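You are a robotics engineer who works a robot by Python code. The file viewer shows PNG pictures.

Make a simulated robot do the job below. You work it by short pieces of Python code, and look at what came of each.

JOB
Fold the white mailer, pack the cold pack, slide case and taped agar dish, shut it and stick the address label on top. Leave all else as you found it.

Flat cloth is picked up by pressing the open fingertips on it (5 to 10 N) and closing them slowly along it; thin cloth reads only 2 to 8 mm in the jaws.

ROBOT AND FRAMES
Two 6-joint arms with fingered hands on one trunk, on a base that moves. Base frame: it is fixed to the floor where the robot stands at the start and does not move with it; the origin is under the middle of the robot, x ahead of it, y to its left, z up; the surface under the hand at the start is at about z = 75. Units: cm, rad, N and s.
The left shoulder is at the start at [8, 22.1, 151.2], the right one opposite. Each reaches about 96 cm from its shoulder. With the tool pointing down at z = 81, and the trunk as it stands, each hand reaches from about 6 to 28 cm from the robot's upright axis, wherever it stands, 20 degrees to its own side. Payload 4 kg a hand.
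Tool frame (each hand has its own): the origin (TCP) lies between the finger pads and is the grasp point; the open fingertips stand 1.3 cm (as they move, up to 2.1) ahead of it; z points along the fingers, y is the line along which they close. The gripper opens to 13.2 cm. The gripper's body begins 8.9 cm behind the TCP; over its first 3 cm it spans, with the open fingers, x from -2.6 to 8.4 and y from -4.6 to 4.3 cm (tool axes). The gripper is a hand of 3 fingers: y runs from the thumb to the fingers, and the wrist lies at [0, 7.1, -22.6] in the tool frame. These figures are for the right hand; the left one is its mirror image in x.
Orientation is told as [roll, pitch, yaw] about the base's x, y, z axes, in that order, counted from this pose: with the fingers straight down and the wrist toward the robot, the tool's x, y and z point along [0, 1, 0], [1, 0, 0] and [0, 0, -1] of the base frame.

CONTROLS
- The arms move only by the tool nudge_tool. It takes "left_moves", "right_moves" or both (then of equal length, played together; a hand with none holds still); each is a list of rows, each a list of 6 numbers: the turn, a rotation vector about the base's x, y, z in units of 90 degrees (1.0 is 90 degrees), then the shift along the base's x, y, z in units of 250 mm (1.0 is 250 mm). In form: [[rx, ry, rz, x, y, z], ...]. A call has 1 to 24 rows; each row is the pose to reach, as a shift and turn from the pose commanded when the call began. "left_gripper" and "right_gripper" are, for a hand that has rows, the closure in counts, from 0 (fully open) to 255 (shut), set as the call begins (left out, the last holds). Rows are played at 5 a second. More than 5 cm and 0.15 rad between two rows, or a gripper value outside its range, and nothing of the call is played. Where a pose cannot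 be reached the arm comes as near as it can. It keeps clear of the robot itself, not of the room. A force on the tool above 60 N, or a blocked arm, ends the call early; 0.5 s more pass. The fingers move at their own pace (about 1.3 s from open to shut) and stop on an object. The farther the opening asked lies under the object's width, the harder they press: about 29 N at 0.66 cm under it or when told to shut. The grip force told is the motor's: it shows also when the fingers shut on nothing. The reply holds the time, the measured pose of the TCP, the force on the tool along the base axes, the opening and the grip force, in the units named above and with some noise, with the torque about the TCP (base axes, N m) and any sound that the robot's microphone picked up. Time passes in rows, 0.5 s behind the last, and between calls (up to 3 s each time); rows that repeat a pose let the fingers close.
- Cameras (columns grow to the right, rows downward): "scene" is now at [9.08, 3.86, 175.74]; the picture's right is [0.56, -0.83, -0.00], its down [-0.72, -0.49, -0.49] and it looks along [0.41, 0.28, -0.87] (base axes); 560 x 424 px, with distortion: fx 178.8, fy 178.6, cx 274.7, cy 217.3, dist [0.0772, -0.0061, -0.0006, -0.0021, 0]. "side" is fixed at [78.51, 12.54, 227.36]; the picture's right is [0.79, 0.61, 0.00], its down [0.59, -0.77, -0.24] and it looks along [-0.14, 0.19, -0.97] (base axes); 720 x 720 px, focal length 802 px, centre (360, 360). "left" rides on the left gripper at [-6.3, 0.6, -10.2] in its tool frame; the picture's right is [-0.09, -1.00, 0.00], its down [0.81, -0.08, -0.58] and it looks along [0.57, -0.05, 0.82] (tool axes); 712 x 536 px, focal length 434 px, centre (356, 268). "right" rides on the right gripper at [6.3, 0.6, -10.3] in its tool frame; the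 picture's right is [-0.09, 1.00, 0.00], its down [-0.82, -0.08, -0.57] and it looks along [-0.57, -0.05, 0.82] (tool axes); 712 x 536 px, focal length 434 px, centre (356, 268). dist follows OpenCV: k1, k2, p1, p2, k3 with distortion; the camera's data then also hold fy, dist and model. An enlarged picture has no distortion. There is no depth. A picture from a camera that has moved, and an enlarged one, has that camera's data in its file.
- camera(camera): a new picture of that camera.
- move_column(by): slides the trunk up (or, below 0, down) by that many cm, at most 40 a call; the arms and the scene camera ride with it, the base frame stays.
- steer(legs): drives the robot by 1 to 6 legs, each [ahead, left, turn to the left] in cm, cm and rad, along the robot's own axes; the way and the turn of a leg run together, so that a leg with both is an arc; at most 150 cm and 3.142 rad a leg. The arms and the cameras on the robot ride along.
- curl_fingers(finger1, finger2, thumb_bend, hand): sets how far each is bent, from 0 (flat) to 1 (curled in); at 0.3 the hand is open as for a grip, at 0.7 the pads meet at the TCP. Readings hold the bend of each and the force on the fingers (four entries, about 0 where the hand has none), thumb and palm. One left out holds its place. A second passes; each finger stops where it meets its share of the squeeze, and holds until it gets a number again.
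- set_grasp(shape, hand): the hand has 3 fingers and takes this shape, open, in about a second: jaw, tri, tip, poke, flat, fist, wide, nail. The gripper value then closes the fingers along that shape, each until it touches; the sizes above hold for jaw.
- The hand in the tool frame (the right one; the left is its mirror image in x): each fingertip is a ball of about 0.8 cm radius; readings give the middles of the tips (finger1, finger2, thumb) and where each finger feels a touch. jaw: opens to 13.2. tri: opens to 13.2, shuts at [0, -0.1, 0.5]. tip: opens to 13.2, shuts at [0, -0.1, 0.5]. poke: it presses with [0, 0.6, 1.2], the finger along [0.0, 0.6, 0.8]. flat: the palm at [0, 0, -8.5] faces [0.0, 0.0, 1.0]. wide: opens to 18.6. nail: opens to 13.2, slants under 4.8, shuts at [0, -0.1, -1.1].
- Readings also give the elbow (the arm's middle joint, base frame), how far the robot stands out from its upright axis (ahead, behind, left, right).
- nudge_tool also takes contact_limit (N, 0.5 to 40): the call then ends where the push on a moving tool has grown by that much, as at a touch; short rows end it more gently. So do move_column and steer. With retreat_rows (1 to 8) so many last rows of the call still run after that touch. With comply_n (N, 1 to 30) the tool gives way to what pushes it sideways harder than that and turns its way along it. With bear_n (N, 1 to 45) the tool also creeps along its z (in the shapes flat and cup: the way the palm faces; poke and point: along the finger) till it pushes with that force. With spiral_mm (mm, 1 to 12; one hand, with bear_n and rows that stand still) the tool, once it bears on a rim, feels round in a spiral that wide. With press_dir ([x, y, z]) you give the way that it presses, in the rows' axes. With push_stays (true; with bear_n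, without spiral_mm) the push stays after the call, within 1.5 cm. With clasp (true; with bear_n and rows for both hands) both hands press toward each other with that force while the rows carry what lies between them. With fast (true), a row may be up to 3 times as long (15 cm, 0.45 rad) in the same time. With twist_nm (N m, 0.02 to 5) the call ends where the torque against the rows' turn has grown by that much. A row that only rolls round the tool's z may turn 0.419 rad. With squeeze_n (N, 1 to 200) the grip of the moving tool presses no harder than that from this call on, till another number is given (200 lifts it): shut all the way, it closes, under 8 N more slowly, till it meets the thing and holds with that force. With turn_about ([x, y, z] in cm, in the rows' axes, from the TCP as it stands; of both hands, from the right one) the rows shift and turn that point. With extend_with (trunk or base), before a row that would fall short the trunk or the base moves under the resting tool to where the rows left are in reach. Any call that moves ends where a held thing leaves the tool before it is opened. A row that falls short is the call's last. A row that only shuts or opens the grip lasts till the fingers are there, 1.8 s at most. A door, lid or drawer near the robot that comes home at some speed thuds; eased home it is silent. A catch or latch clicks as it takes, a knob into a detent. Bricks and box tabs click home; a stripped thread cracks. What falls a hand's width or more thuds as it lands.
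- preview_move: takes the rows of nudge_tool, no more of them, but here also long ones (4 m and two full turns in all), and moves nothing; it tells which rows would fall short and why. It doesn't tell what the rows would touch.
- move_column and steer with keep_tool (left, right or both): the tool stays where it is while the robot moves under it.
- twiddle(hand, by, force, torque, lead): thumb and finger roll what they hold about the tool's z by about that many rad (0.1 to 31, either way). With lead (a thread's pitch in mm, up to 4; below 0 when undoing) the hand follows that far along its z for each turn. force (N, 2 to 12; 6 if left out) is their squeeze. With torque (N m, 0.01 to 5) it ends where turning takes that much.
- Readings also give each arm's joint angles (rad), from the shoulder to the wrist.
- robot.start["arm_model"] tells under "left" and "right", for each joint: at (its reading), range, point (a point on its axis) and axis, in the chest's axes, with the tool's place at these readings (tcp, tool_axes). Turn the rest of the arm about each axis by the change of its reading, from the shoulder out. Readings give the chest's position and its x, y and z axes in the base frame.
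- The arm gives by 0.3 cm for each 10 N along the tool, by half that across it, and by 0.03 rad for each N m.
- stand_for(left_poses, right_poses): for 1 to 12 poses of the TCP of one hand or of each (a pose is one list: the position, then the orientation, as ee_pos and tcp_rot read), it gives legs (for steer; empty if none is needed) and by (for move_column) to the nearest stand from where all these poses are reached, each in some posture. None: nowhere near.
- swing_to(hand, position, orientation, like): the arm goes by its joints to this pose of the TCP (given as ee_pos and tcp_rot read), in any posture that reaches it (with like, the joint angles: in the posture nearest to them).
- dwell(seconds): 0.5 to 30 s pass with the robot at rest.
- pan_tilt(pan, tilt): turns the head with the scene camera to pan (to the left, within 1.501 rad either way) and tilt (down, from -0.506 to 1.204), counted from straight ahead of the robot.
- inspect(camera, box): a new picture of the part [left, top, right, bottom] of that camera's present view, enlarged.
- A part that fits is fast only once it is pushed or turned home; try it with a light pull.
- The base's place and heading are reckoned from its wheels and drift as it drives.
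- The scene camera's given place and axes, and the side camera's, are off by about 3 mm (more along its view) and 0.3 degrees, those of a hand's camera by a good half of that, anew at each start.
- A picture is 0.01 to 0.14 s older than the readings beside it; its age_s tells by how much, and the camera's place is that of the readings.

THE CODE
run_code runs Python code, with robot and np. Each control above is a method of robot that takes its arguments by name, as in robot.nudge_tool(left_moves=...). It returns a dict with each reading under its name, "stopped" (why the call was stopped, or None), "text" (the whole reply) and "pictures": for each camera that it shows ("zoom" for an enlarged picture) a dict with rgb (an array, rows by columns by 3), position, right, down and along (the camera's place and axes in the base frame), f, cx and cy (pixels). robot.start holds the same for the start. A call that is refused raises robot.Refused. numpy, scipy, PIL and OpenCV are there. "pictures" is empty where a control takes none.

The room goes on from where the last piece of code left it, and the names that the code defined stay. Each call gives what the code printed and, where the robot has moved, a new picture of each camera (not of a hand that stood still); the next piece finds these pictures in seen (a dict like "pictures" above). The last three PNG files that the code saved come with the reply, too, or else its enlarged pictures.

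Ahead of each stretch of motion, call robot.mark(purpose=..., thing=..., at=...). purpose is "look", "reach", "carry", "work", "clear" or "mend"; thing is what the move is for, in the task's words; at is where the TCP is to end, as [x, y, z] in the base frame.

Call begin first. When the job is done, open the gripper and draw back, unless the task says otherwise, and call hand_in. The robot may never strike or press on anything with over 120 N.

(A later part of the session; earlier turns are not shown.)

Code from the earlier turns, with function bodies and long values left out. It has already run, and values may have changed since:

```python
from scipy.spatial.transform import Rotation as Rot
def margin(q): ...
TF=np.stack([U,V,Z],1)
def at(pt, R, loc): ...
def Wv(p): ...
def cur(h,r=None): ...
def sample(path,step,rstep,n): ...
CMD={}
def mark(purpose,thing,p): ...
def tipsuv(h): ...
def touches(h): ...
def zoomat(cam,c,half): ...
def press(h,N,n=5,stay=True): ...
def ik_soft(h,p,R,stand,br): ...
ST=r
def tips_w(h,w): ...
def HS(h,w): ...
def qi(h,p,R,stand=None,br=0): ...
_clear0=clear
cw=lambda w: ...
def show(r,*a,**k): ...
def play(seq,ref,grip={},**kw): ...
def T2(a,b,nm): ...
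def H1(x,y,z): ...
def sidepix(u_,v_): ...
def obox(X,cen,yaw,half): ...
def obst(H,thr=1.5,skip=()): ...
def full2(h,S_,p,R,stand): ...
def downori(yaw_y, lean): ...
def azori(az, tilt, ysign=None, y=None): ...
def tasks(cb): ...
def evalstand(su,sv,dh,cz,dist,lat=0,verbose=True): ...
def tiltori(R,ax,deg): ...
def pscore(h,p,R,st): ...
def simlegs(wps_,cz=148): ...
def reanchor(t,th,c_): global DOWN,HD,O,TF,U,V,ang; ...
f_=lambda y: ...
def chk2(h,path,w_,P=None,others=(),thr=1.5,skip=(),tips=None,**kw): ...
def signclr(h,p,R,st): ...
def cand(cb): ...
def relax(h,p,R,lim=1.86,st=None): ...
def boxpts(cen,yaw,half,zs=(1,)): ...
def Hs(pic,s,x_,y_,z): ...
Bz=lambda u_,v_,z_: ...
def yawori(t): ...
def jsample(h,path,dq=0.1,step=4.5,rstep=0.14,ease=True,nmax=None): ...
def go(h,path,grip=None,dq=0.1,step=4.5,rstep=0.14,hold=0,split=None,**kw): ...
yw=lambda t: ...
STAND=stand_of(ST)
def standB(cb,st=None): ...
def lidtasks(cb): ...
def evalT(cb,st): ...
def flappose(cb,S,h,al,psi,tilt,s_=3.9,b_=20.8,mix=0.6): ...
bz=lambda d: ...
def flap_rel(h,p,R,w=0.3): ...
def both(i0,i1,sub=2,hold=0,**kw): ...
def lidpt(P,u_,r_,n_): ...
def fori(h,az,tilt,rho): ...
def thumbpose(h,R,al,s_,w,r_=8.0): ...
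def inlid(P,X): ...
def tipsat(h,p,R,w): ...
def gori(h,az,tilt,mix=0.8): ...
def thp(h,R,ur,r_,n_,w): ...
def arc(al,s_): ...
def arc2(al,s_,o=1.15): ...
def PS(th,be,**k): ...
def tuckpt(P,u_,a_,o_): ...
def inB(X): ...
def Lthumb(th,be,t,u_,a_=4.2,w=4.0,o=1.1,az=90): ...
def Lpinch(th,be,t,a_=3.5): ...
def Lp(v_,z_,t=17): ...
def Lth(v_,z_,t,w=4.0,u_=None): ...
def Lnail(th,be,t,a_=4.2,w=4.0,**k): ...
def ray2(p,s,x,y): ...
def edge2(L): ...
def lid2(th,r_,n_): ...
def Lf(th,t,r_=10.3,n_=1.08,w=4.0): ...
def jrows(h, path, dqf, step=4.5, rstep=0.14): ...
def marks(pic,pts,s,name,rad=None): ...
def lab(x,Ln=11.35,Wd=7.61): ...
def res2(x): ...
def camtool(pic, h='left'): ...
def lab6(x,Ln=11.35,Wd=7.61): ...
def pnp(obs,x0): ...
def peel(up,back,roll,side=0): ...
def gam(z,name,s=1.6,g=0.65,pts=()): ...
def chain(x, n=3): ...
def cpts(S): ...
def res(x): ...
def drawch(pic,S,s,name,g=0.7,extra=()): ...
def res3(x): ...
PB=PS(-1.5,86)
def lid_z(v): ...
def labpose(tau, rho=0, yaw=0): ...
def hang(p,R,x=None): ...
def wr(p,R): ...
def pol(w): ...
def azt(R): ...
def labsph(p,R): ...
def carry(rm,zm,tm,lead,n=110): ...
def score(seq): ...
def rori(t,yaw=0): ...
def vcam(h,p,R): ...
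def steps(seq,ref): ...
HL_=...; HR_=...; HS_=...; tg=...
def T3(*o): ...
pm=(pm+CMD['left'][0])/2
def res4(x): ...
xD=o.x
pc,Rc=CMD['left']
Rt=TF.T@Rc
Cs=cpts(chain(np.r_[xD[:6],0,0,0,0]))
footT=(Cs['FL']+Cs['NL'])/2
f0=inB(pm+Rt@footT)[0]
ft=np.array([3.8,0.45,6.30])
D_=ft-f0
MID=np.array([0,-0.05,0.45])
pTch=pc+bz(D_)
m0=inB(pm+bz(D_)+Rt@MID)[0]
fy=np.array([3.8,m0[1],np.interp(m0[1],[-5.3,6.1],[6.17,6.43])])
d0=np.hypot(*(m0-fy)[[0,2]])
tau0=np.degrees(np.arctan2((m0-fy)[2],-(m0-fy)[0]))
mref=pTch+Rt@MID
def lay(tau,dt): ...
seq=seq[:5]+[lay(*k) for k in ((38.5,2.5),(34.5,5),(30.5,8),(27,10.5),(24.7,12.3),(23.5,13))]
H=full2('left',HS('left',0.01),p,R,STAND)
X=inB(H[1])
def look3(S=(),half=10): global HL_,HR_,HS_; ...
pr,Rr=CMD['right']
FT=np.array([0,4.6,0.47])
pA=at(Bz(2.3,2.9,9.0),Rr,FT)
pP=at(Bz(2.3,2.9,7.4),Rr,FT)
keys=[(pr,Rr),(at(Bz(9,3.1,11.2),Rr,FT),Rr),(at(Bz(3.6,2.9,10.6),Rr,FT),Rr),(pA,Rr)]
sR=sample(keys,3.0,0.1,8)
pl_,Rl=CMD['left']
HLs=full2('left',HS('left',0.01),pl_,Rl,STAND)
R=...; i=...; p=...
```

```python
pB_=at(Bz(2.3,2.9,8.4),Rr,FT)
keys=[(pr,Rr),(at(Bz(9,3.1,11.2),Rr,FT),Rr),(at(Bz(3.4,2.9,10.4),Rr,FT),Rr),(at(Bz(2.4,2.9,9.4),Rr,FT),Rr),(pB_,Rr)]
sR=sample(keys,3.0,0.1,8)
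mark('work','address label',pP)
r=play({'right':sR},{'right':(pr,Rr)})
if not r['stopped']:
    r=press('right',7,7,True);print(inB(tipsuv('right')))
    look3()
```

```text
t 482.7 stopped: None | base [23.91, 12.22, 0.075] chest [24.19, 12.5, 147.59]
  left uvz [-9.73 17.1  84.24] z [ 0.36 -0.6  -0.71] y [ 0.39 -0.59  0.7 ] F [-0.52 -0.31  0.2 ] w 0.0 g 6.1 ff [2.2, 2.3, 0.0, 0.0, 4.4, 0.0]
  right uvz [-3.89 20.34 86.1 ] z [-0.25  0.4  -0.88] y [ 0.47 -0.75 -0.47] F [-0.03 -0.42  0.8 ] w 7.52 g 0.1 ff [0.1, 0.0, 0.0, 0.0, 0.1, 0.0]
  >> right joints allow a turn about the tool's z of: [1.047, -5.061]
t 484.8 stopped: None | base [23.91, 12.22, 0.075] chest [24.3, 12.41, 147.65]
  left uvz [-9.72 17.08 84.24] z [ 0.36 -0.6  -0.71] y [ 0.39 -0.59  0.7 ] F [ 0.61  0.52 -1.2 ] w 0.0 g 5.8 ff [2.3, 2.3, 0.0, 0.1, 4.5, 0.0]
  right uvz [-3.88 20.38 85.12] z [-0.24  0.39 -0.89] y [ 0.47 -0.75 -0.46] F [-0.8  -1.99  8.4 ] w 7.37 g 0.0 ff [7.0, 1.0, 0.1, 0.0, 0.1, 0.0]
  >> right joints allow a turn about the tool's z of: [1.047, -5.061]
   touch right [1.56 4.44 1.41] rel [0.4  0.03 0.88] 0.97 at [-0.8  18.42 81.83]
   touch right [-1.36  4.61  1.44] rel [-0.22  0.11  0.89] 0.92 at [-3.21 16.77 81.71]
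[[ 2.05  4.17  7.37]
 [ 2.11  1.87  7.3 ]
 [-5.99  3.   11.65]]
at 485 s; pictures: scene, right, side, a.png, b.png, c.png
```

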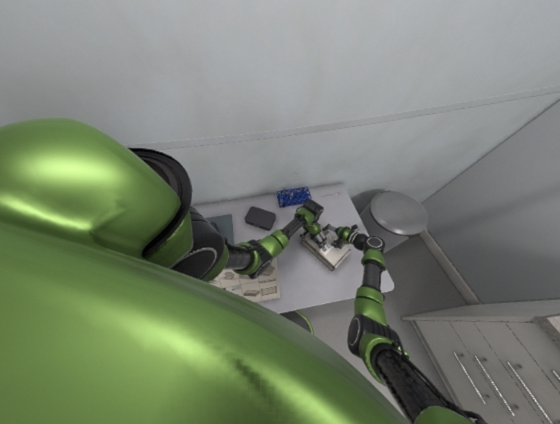

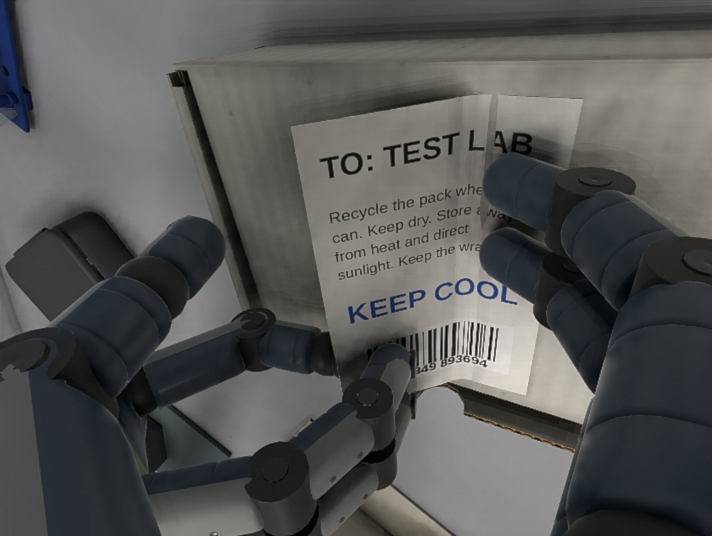

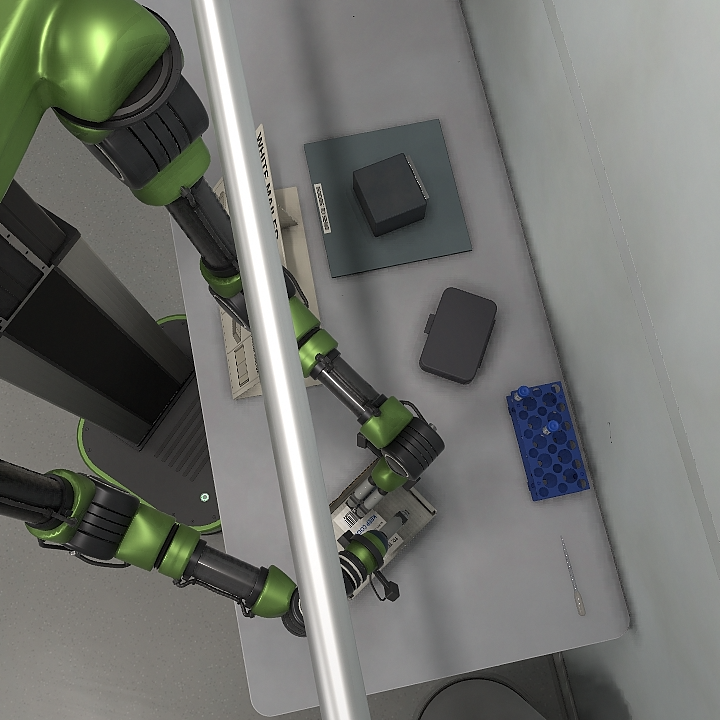

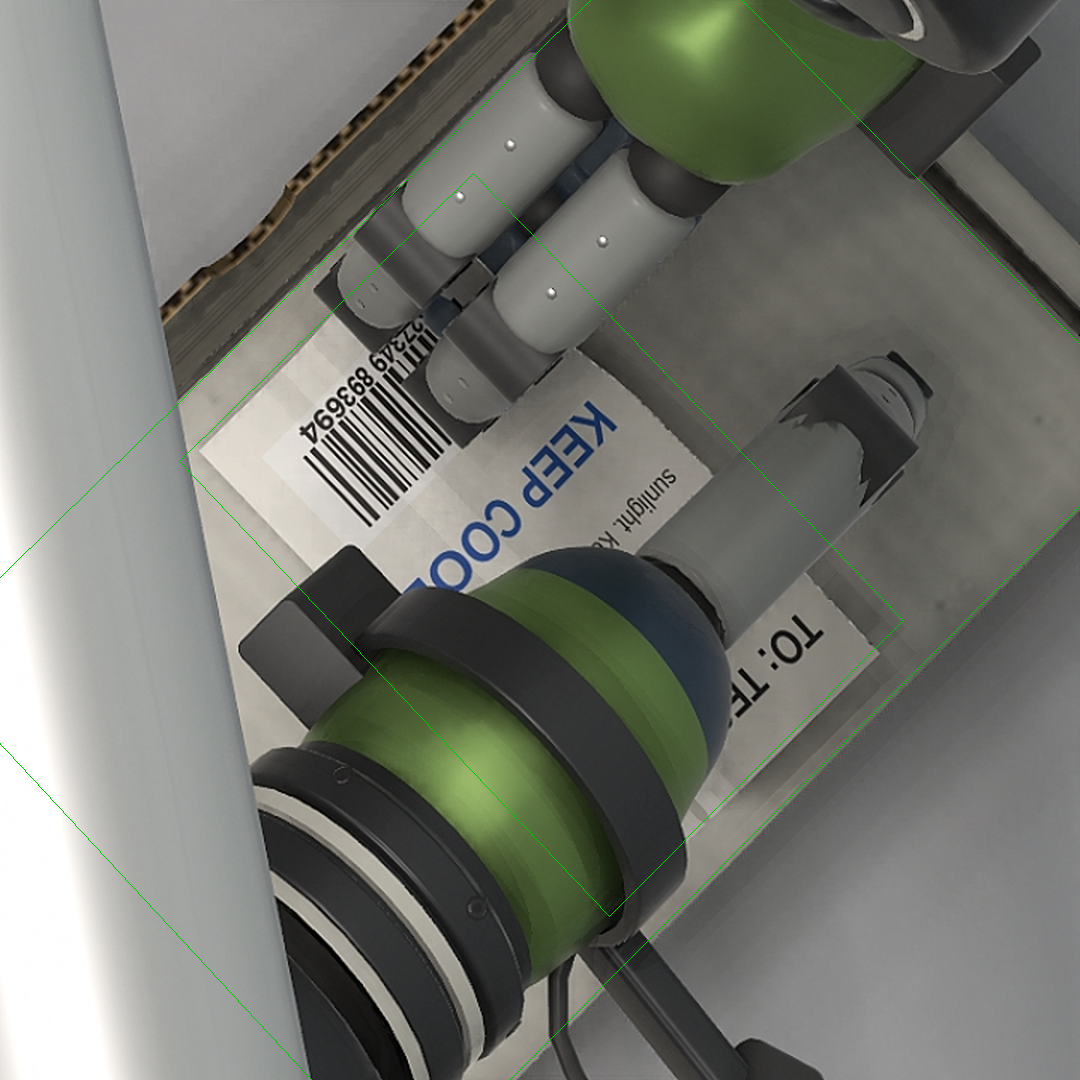

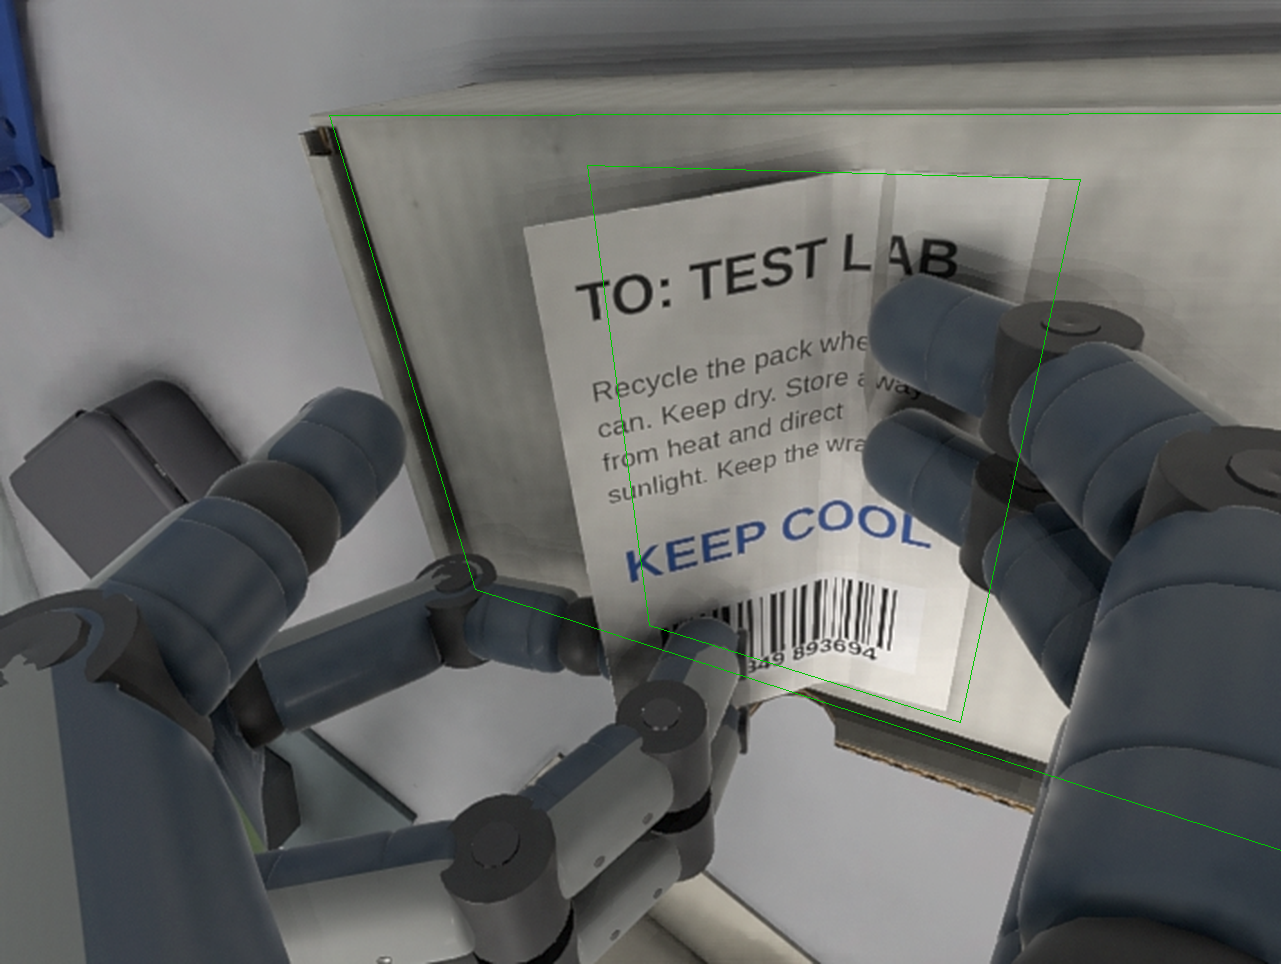

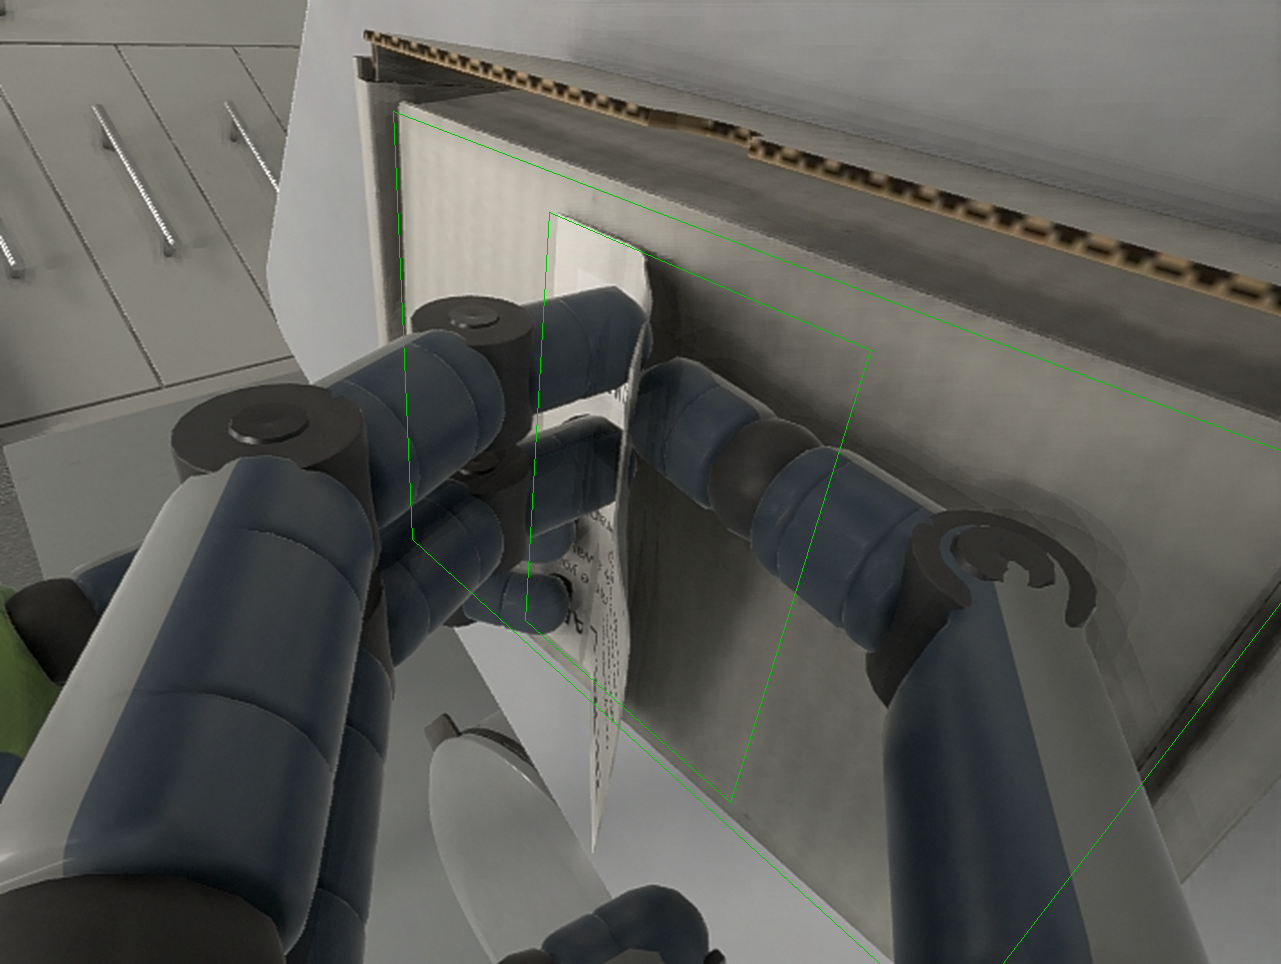

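```python
pl_,Rl=CMD['left']
seq=[(pl_+bz(d),Rl) for d in ((0,0,0.3),(-0.5,0,0.45),(-1.5,0,0.5),(-2.8,0,0.55),(-4.2,0,0.9),(-5.4,-0.1,1.9),(-6.2,-0.2,3.2),(-6.5,-0.3,4.0))]
HR=full2('right',HS('right',7.5),*cur('right'),STAND)
for p,R in seq:
    H=full2('left',HS('left',1.3),p,R,STAND);Dm=np.linalg.norm(H[1][:,None]-HR[1][None],axis=2)-H[2][:,None]-HR[2][None]
    print(sorted(_clear0(H,PB,(),3).items(),key=lambda kv:kv[1])[:2],'R %.1f'%Dm.min(),'sign %.1f'%signclr('left',p,R,STAND))
mark('clear','address label',seq[-1][0])
r=play({'left':seq},{'left':(pl_,Rl)},{'left':cw(1.3)},squeeze_n=200)
touches('left');touches('right');look3()
```

```text
[('thtip-lid', 0.9), ('th-lid', 1.0)] R 3.3 sign 3.1
[('thtip-lid', 1.0), ('th-lid', 1.2)] R 3.3 sign 3.1
[('thtip-lid', 1.1), ('th-lid', 1.2)] R 3.3 sign 3.2
[('thtip-lid', 1.1), ('th-lid', 1.3)] R 3.4 sign 3.3
[('thtip-lid', 1.5), ('th-lid', 1.6)] R 3.4 sign 3.5
[('th-sL', 2.4), ('th-iL', 2.4)] R 3.8 sign 3.7
[] R 4.2 sign 4.0
[] R 4.3 sign 4.0
t 487.9 stopped: None | base [23.91, 12.22, 0.075] chest [24.3, 12.44, 147.65]
  left uvz [-13.26  22.45  88.24] z [ 0.36 -0.6  -0.71] y [ 0.39 -0.59  0.7 ] F [-0.46 -0.39  0.5 ] w 1.29 g 0.1 ff [0.0, 0.0, 0.0, 0.0, 0.5, 0.1]
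  right uvz [-3.87 20.38 85.1 ] z [-0.24  0.4  -0.89] y [ 0.47 -0.75 -0.46] F [ 0.11 -0.43  7.9 ] w 7.52 g 0.0 ff [7.0, 0.1, 0.1, 0.1, 0.1, 0.1]
  >> left joints allow a turn about the tool's z of: [1.222, -0.698]
   touch left [ 0.06 -0.78 -0.09] rel [ 0.12  0.68 -0.54] 0.88 at [-13.55  23.    87.75]
   touch right [1.69 4.68 1.41] rel [0.49 0.19 0.89] 1.03 at [-0.55 18.33 81.7 ]
at 488 s; pictures: scene, left, side, a.png, b.png, c.png
```

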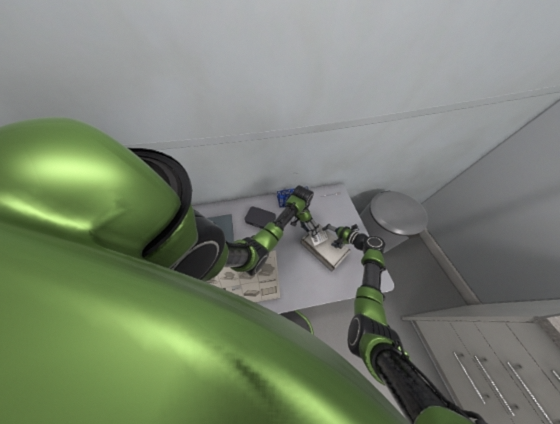

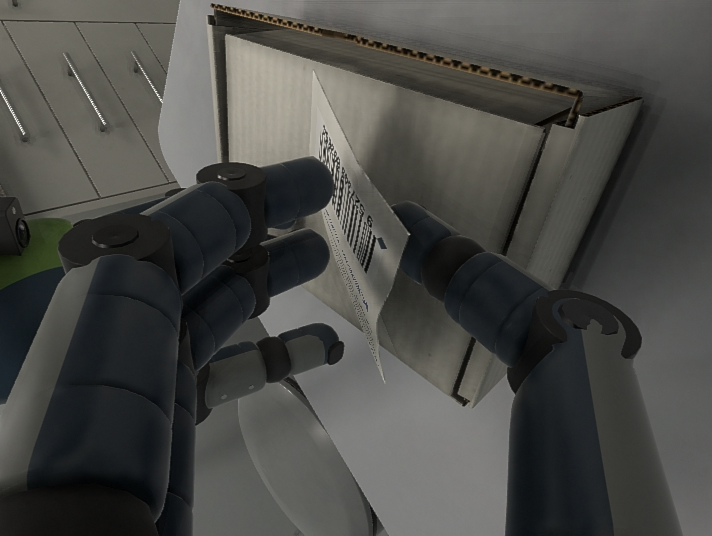

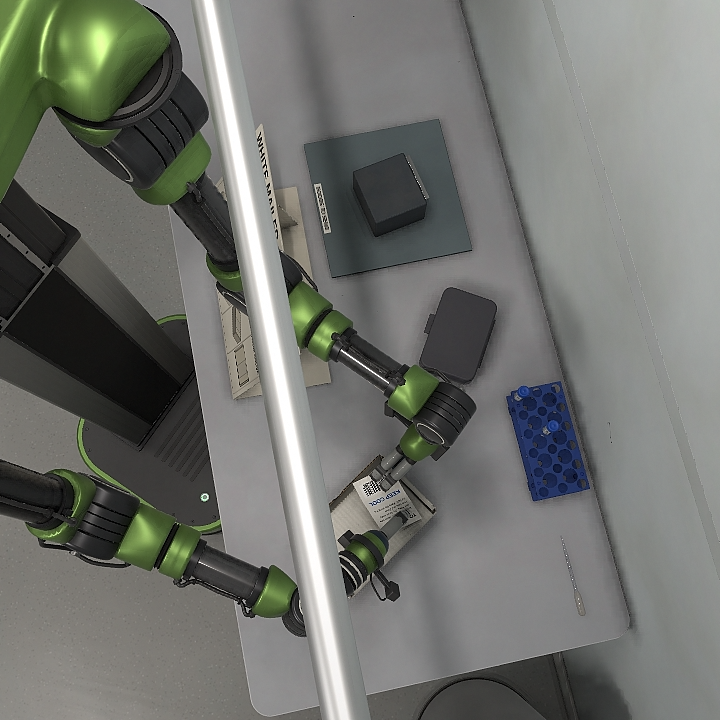

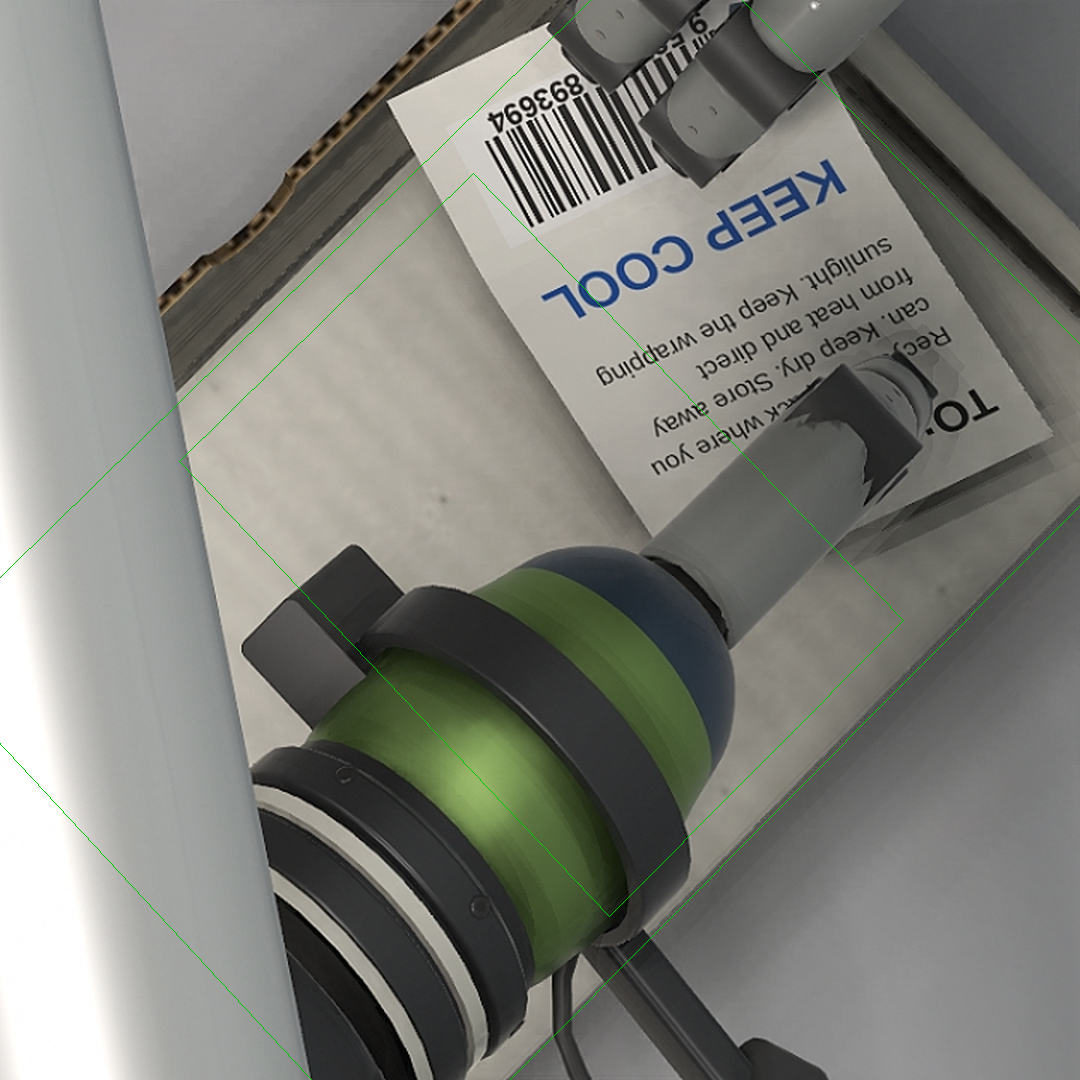

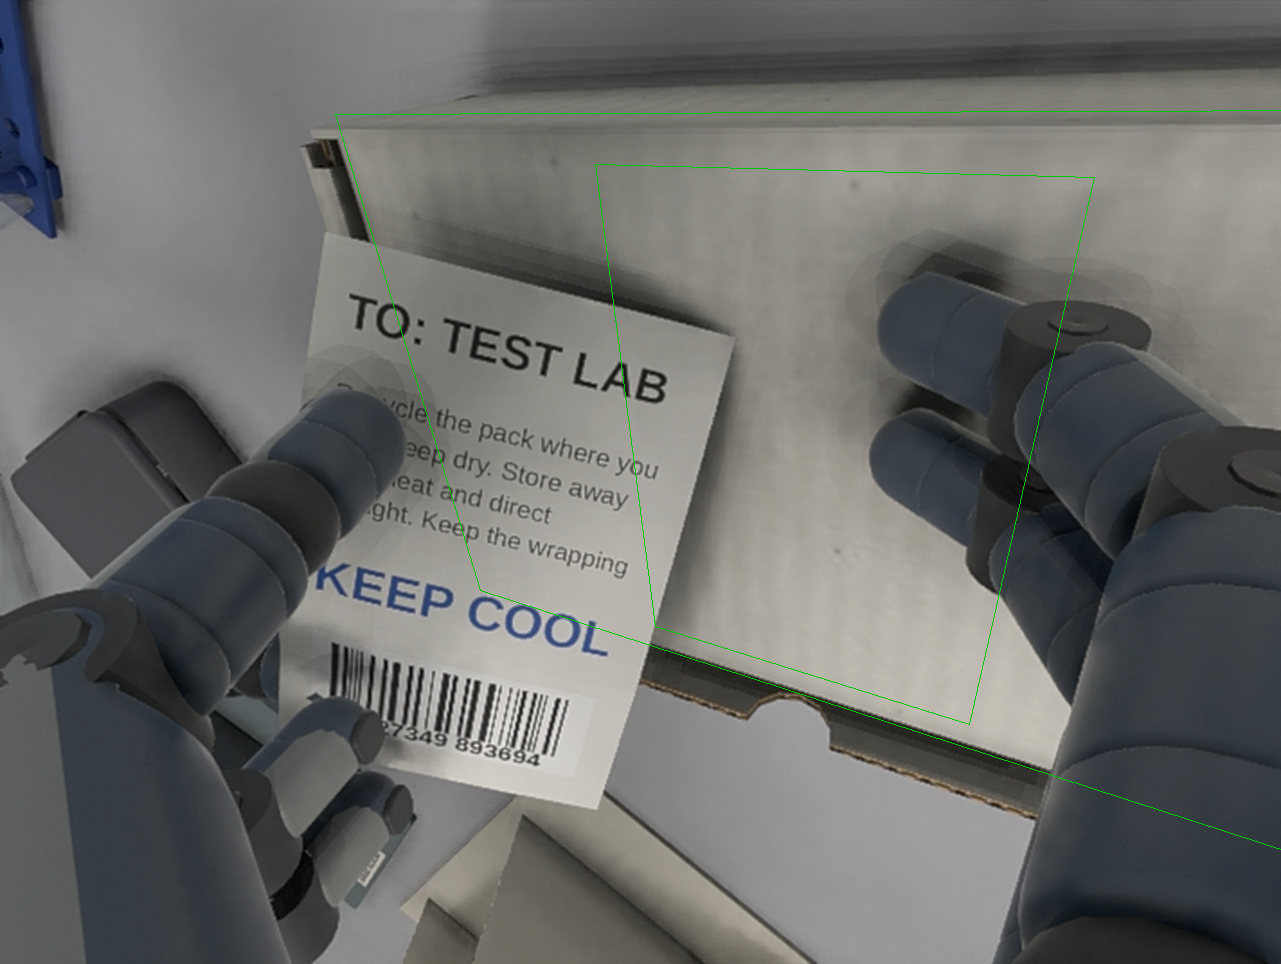

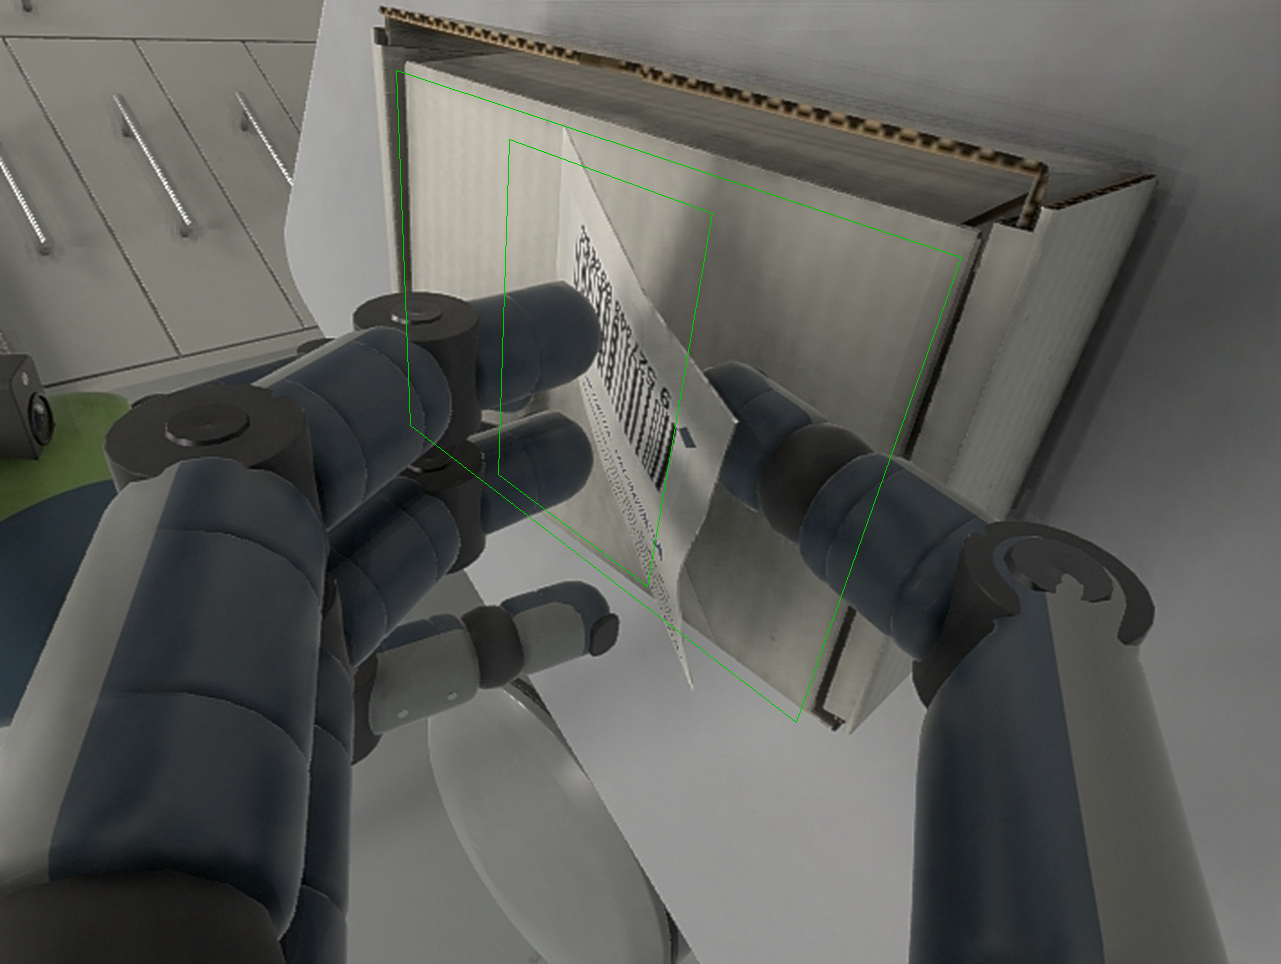

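```python
print(r['text'])
Za=robot.inspect(camera='left',box=[270,130,510,310])['pictures']['zoom'];gam(Za,'a.png',1.6,0.6)
Zb=robot.inspect(camera='right',box=[110,300,370,496])['pictures']['zoom'];gam(Zb,'b.png',1.6,0.6)
Zc=zoomat('scene',Bz(-4,0,9),12);gam(Zc,'c.png',1.8,0.8)
print('FL',T3((HR_,1.8,598,809),(HL_,1.8,564,127),(HS_,1.5,387,101)))
print('NR',T3((HR_,1.8,326,233),(HL_,1.8,693,689),(HS_,1.5,1052,434)))
print('NL',inB(Hs(HR_,1.8,734,337,75.25+6.45)))
print('thumb',inB(tipsuv('left')))
```

```text
clock: 487.9
left_ee_pos: [74.4, 26.27, 88.24]
left_tcp_rot: [-0.028, -0.779, -1.69]
left_ft_force: [-0.6, 0.0, 0.5]
left_moment: [-0.01, -0.03, -0.03]
left_grip_width: 1.29
left_grip_force: 0.1
left_shape: wide
left_bend: [0.66, 0.66, 0.66]
left_finger forces: [0.0, 0.0, 0.0, 0.0, 0.5, 0.1]
left_fingertips: [[-1.2, 1.52, 0.41], [1.22, 1.39, 0.52], [-0.06, -1.46, 0.45]]
left_touch: [-, -, [0.06, -0.78, -0.09]]
left_joint angles: [-0.038, 0.215, 0.0, 1.396, 0.079, -1.644, -1.745]
left_elbow: [41.85, 35.63, 111.66]
right_ee_pos: [80.23, 18.62, 85.1]
right_tcp_rot: [0.01, 0.48, -1.709]
right_ft_force: [-0.2, -0.4, 7.9]
right_still pressing with: 7
right_moment: [-0.28, -0.03, -0.02]
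right_grip_width: 7.52
right_grip_force: 0.0
right_shape: jaw
right_bend: [0.47, 0.47, 0.47]
right_finger forces: [7.0, 0.1, 0.1, 0.1, 0.1, 0.1]
right_fingertips: [[1.2, 4.49, 0.52], [-1.16, 4.51, 0.48], [-0.02, -4.7, 0.44]]
right_touch: [[1.69, 4.68, 1.41], -, -]
right_joint angles: [-0.168, 0.236, 0.0, 1.15, 1.223, -1.138, 1.531]
right_elbow: [45.69, -5.88, 112.0]
left joints allow a turn about the tool's z of: [1.222, -0.698]
trunk travel left (down, up): [-72.8, 11.2]
robot x, y, heading: [23.91, 12.22, 0.075]
stands out: [64.1, 29.0, 29.5, 30.3]
chest position: [24.3, 12.44, 147.65]
chest axes: [[0.9969, 0.0781, -0.0016], [-0.0781, 0.9969, -0.0001], [0.0015, 0.0002, 1.0]]
head pan, tilt: [0.595, 1.054]
FL (array([-3.34, -7.07, 10.42]), [0.05, 0.1, 0.05])
NR (array([-7.88,  5.58,  9.05]), [0.04, 0.14, 0.12])
NL [[-1.34  3.27  6.45]]
thumb [[-6.97 -5.02 13.79]
 [-7.   -2.6  13.57]
 [-9.07 -3.93 11.65]]
at 488 s; pictures: a.png, b.png, c.png
```

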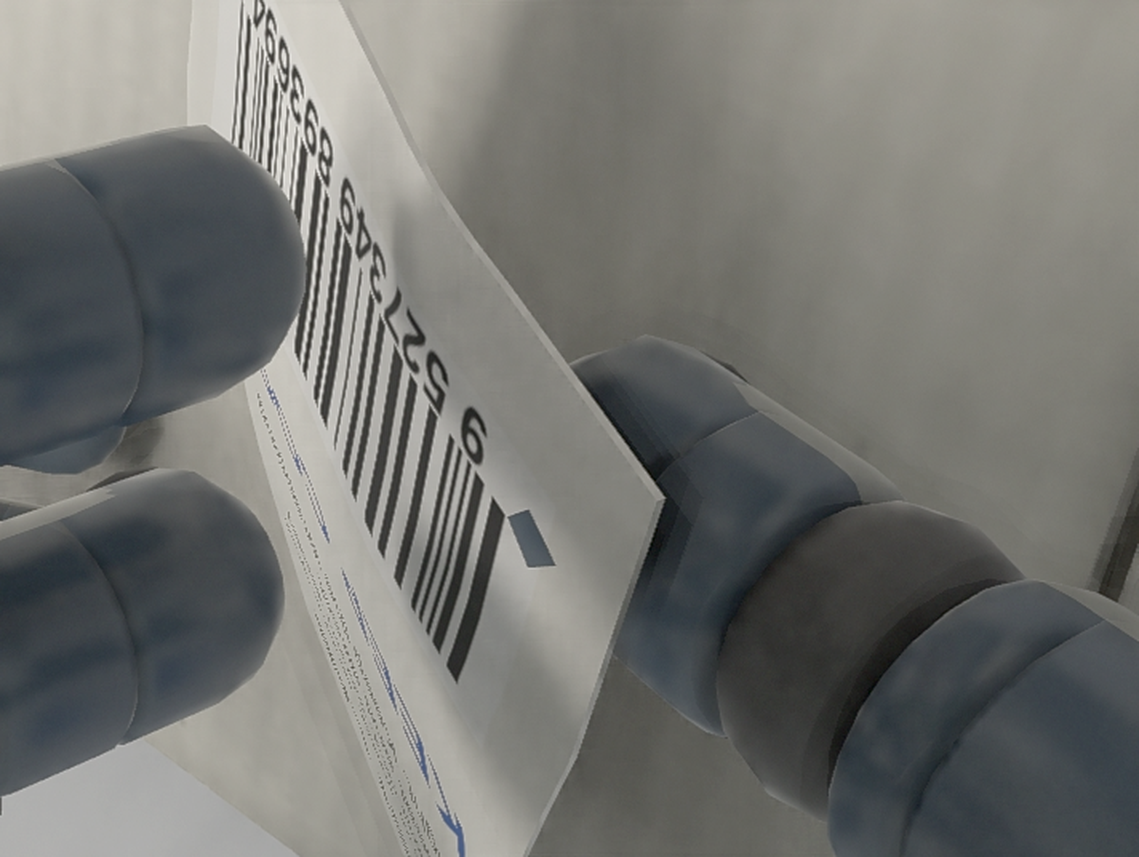

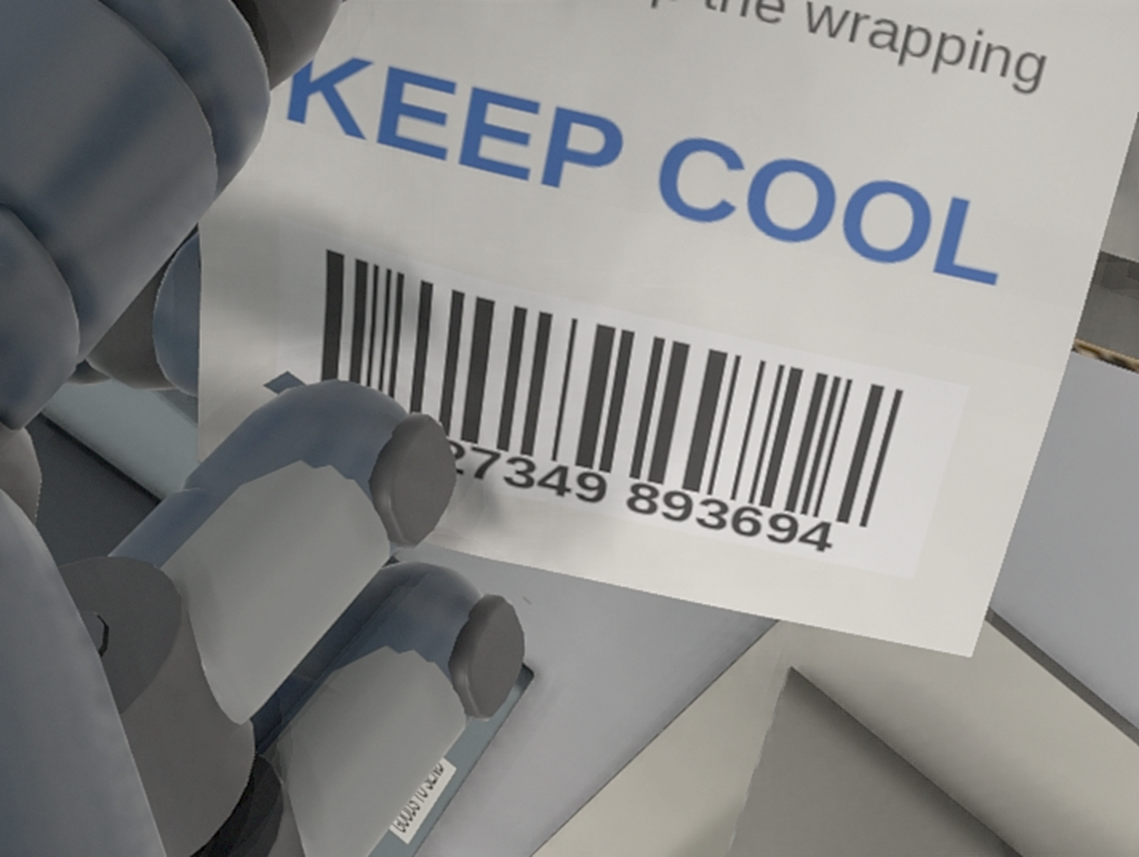

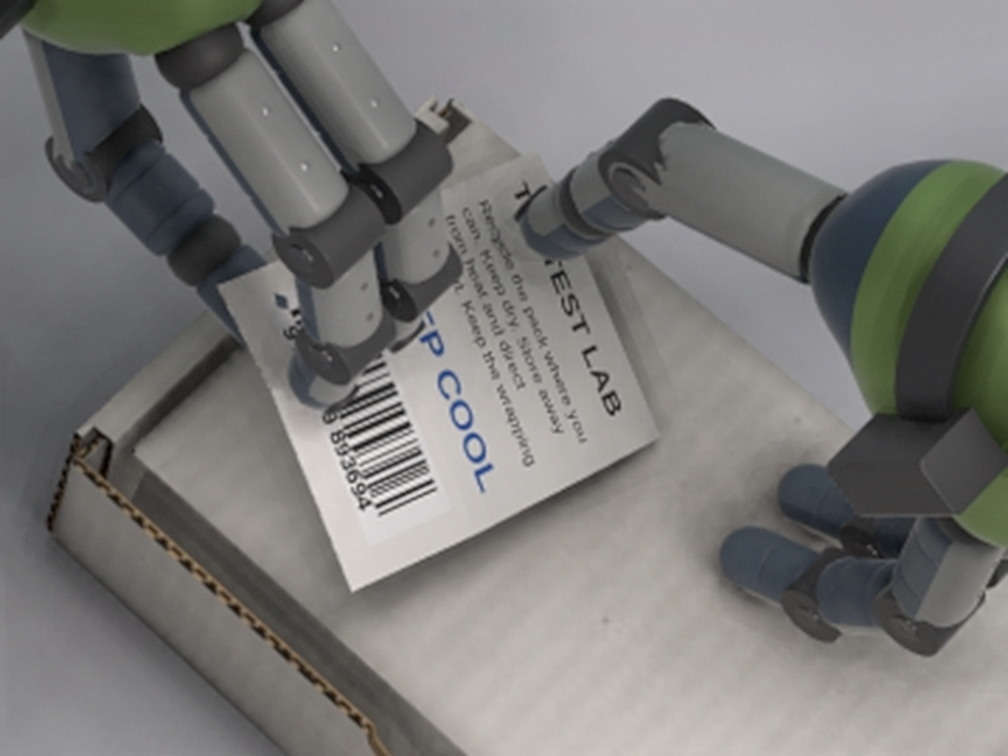

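```python
pr,Rr=cur('right');pr=pr-np.array([0,0,0.2]);Rr=CMD['right'][1] if 'right' in CMD else Rr
print('CMD right',CMD.get('right',[None])[0],pr)
RT=rori(6);TH=np.array([0,-10.15,-1.3])
pW2=at(Bz(11.5,2.5,12.0),RT,TH);print(inB(pW2),qi('right',pW2,RT))
keys=[(pr,Rr),(pr+bz((0.3,0,1.6)),Rr),(pr+bz((3,0,3.2)),Rr),(Bz(13,2.6,12.8),rori(17)),(pW2,RT)]
sR=sample(keys,3.2,0.1,10)
pl_,Rl=CMD['left'];HLs=full2('left',HS('left',1.3),pl_,Rl,STAND)
for i,(p,R) in enumerate(sR):
    HR=full2('right',HS('right',7.5),p,R,STAND);Dm=np.linalg.norm(HLs[1][:,None]-HR[1][None],axis=2)-HLs[2][:,None]-HR[2][None]
    print(inB(p)[0],'L %.1f'%Dm.min(),sorted(_clear0(HR,PB,(),3).items(),key=lambda kv:kv[1])[:1],inB(tipsat('right',p,R,7.5)[2])[0],'m %.2f'%margin(ik_soft('right',Wv(p),R,STAND,0)[0]))
for nm,b in (('t3',(1.9,4.3,7.2)),('t1',(1.9,-3.4,7.0)),('l1',(-1.9,-3.4,7.0)),('l3',(-1.9,4.3,7.2))):
    p=at(Bz(*b),RT,TH);print(nm,qi('right',p,RT),sorted(_clear0(full2('right',HS('right',18.6),p,RT,STAND),PB,(),4).items(),key=lambda kv:kv[1])[:5])
print(tips_w('right',18.6))
```

```text
CMD right [-3.93 20.26 86.22] [-3.87 20.38 84.9 ]
[[21.46  2.5   9.65]] q [ 0.17  0.11  1.45  0.81 -1.53  1.59] m 0.48 D 59 wd 42
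[-1.33  3.02 11.16] L 4.4 [('f1tip-lid', 1.4)] [-5.63  3.02 12.97] m 0.85
[ 1.01  3.02 12.63] L 5.3 [('f1tip-lid', 2.8)] [-3.29  3.02 14.44] m 0.79
[ 3.74  2.94 12.84] L 7.0 [] [-0.63  2.94 14.48] m 0.73
[ 6.53  2.84 12.83] L 9.0 [] [ 2.09  2.84 14.27] m 0.68
[ 9.32  2.73 12.82] L 11.4 [] [ 4.82  2.73 14.05] m 0.62
[12.11  2.63 12.8 ] L 13.9 [] [ 7.56  2.63 13.83] m 0.57
[14.79  2.58 12.13] L 16.3 [] [10.18  2.58 12.91] m 0.53
[17.4   2.55 11.16] L 18.5 [] [12.76  2.55 11.66] m 0.51
[20.02  2.52 10.18] L 20.5 [] [15.36  2.52 10.4 ] m 0.49
[21.46  2.5   9.65] L 21.6 [] [16.79  2.5   9.71] m 0.48
t3 q [-0.04  0.23  1.15  0.83 -1.25  1.6 ] m 0.75 D 64 wd 45 [('thtip-lid', 0.0), ('th-lid', 0.7), ('thtip-back', 1.9), ('th-back', 2.2)]
t1 q [-0.09  0.02  1.41  0.81 -1.25  1.68] m 0.76 D 60 wd 38 [('thtip-lid', 0.0), ('th-lid', 0.7), ('thtip-tuck', 1.9), ('th-tuck', 2.2), ('thtip-front', 3.0)]
l1 q [-0.18  0.05  1.37  0.8  -1.18  1.74] m 0.83 D 60 wd 39 [('thtip-lid', 0.0), ('th-lid', 0.7), ('thtip-tuck', 1.9), ('th-tuck', 2.2), ('thtip-front', 3.0)]
l3 q [-0.12  0.27  1.1   0.83 -1.19  1.65] m 0.80 D 65 wd 46 [('thtip-lid', 0.0), ('th-lid', 0.7), ('thtip-back', 1.9), ('th-back', 2.2)]
[[1.17, 10.15, np.float64(-1.277537784445478)], [-1.17, 10.15, np.float64(-1.277537784445478)], [0, -10.200000000000001, np.float64(-1.327537784445478)]]
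at 488 s; pictures: none, as the robot has not moved
```

```python
mark('mend','address label',pW2)
r=play({'right':sR},{'right':(pr,Rr)})
if not r['stopped']:
    r=robot.set_grasp(shape='wide',hand='right');show(r);print(ST['right_fingertips']);touches('left')
    pl_,Rl=CMD['left'];mark('mend','address label',pl_)
    r=play({'left':[(pl_,Rl)]*4},{'left':(pl_,Rl)},{'left':255},squeeze_n=5);touches('left');print(ST['left_fingertips'])
    print(inB(cur('right')[0]),inB(pW2))
    look3(half=12)
```

```text
t 490.4 stopped: None | base [23.91, 12.22, 0.075] chest [24.14, 12.37, 147.57]
  left uvz [-13.27  22.49  88.25] z [ 0.36 -0.6  -0.71] y [ 0.39 -0.59  0.7 ] F [-0.25 -0.48  0.9 ] w 1.39 g 0.0 ff [0.0, 0.0, 0.1, 0.1, 0.3, 0.0]
  right uvz [ 7.78  0.47 84.97] z [-0.06  0.09 -0.99] y [ 0.53 -0.84 -0.11] F [ 0.63 -0.12  0.7 ] w 7.52 g 0.0 ff [0.0, 0.0, 0.0, 0.1, 0.0, 0.0]
  >> right joints allow a turn about the tool's z of: [1.222, -0.873]
t 491.4 stopped: None | base [23.91, 12.22, 0.075] chest [24.14, 12.37, 147.57]
  left uvz [-13.27  22.49  88.26] z [ 0.36 -0.6  -0.71] y [ 0.39 -0.59  0.7 ] F [-0.32  0.38 -0.1 ] w 1.19 g 0.1 ff [0.0, 0.0, 0.0, 0.0, 0.3, 0.0]
  right uvz [ 7.77  0.5  84.99] z [-0.06  0.09 -0.99] y [ 0.53 -0.84 -0.11] F [-0.64 -0.02  0.  ] w 18.3 g 0.0 ff [0.0, 0.0, 0.0, 0.0, 0.1, 0.1]
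[[1.23, 10.07, -1.08], [-1.19, 10.1, -1.1], [-0.01, -9.97, -1.32]]
   touch left [ 0.1  -0.84  0.04] rel [ 0.16  0.62 -0.41] 0.76 at [-13.5   23.02  87.64]
t 492.9 stopped: None | base [23.91, 12.22, 0.075] chest [24.14, 12.37, 147.57]
  left uvz [-13.27  22.49  88.25] z [ 0.36 -0.6  -0.71] y [ 0.39 -0.59  0.7 ] F [-0.74 -0.36  0.7 ] w 0.01 g 4.4 ff [2.0, 2.0, 0.1, 0.0, 3.9, 0.0]
  right uvz [ 7.77  0.5  84.98] z [-0.06  0.09 -0.99] y [ 0.53 -0.84 -0.11] F [ 0.42 -0.96  0.8 ] w 18.36 g 0.1 ff [0.0, 0.0, 0.1, 0.0, 0.0, 0.1]
  >> left joints allow a turn about the tool's z of: [1.222, -0.698]
   touch left [-1.16  0.05  0.48] rel [ 0.02 -0.65  0.04] 0.65 at [-14.05  21.55  87.97]
   touch left [ 1.09 -0.01  0.51] rel [-0.09 -0.59  0.01] 0.6 at [-12.17  22.77  87.86]
   touch left [ 0.03 -0.04  0.36] rel [0.04 0.62 0.08] 0.63 at [-13.13  22.32  87.97]
[[-1.18, 0.7, 0.44], [1.18, 0.58, 0.5], [-0.01, -0.66, 0.28]]
[[21.41  2.33  9.73]] [[21.46  2.5   9.65]]
at 493 s; pictures: scene, right, left, side, a.png, b.png, c.png
```

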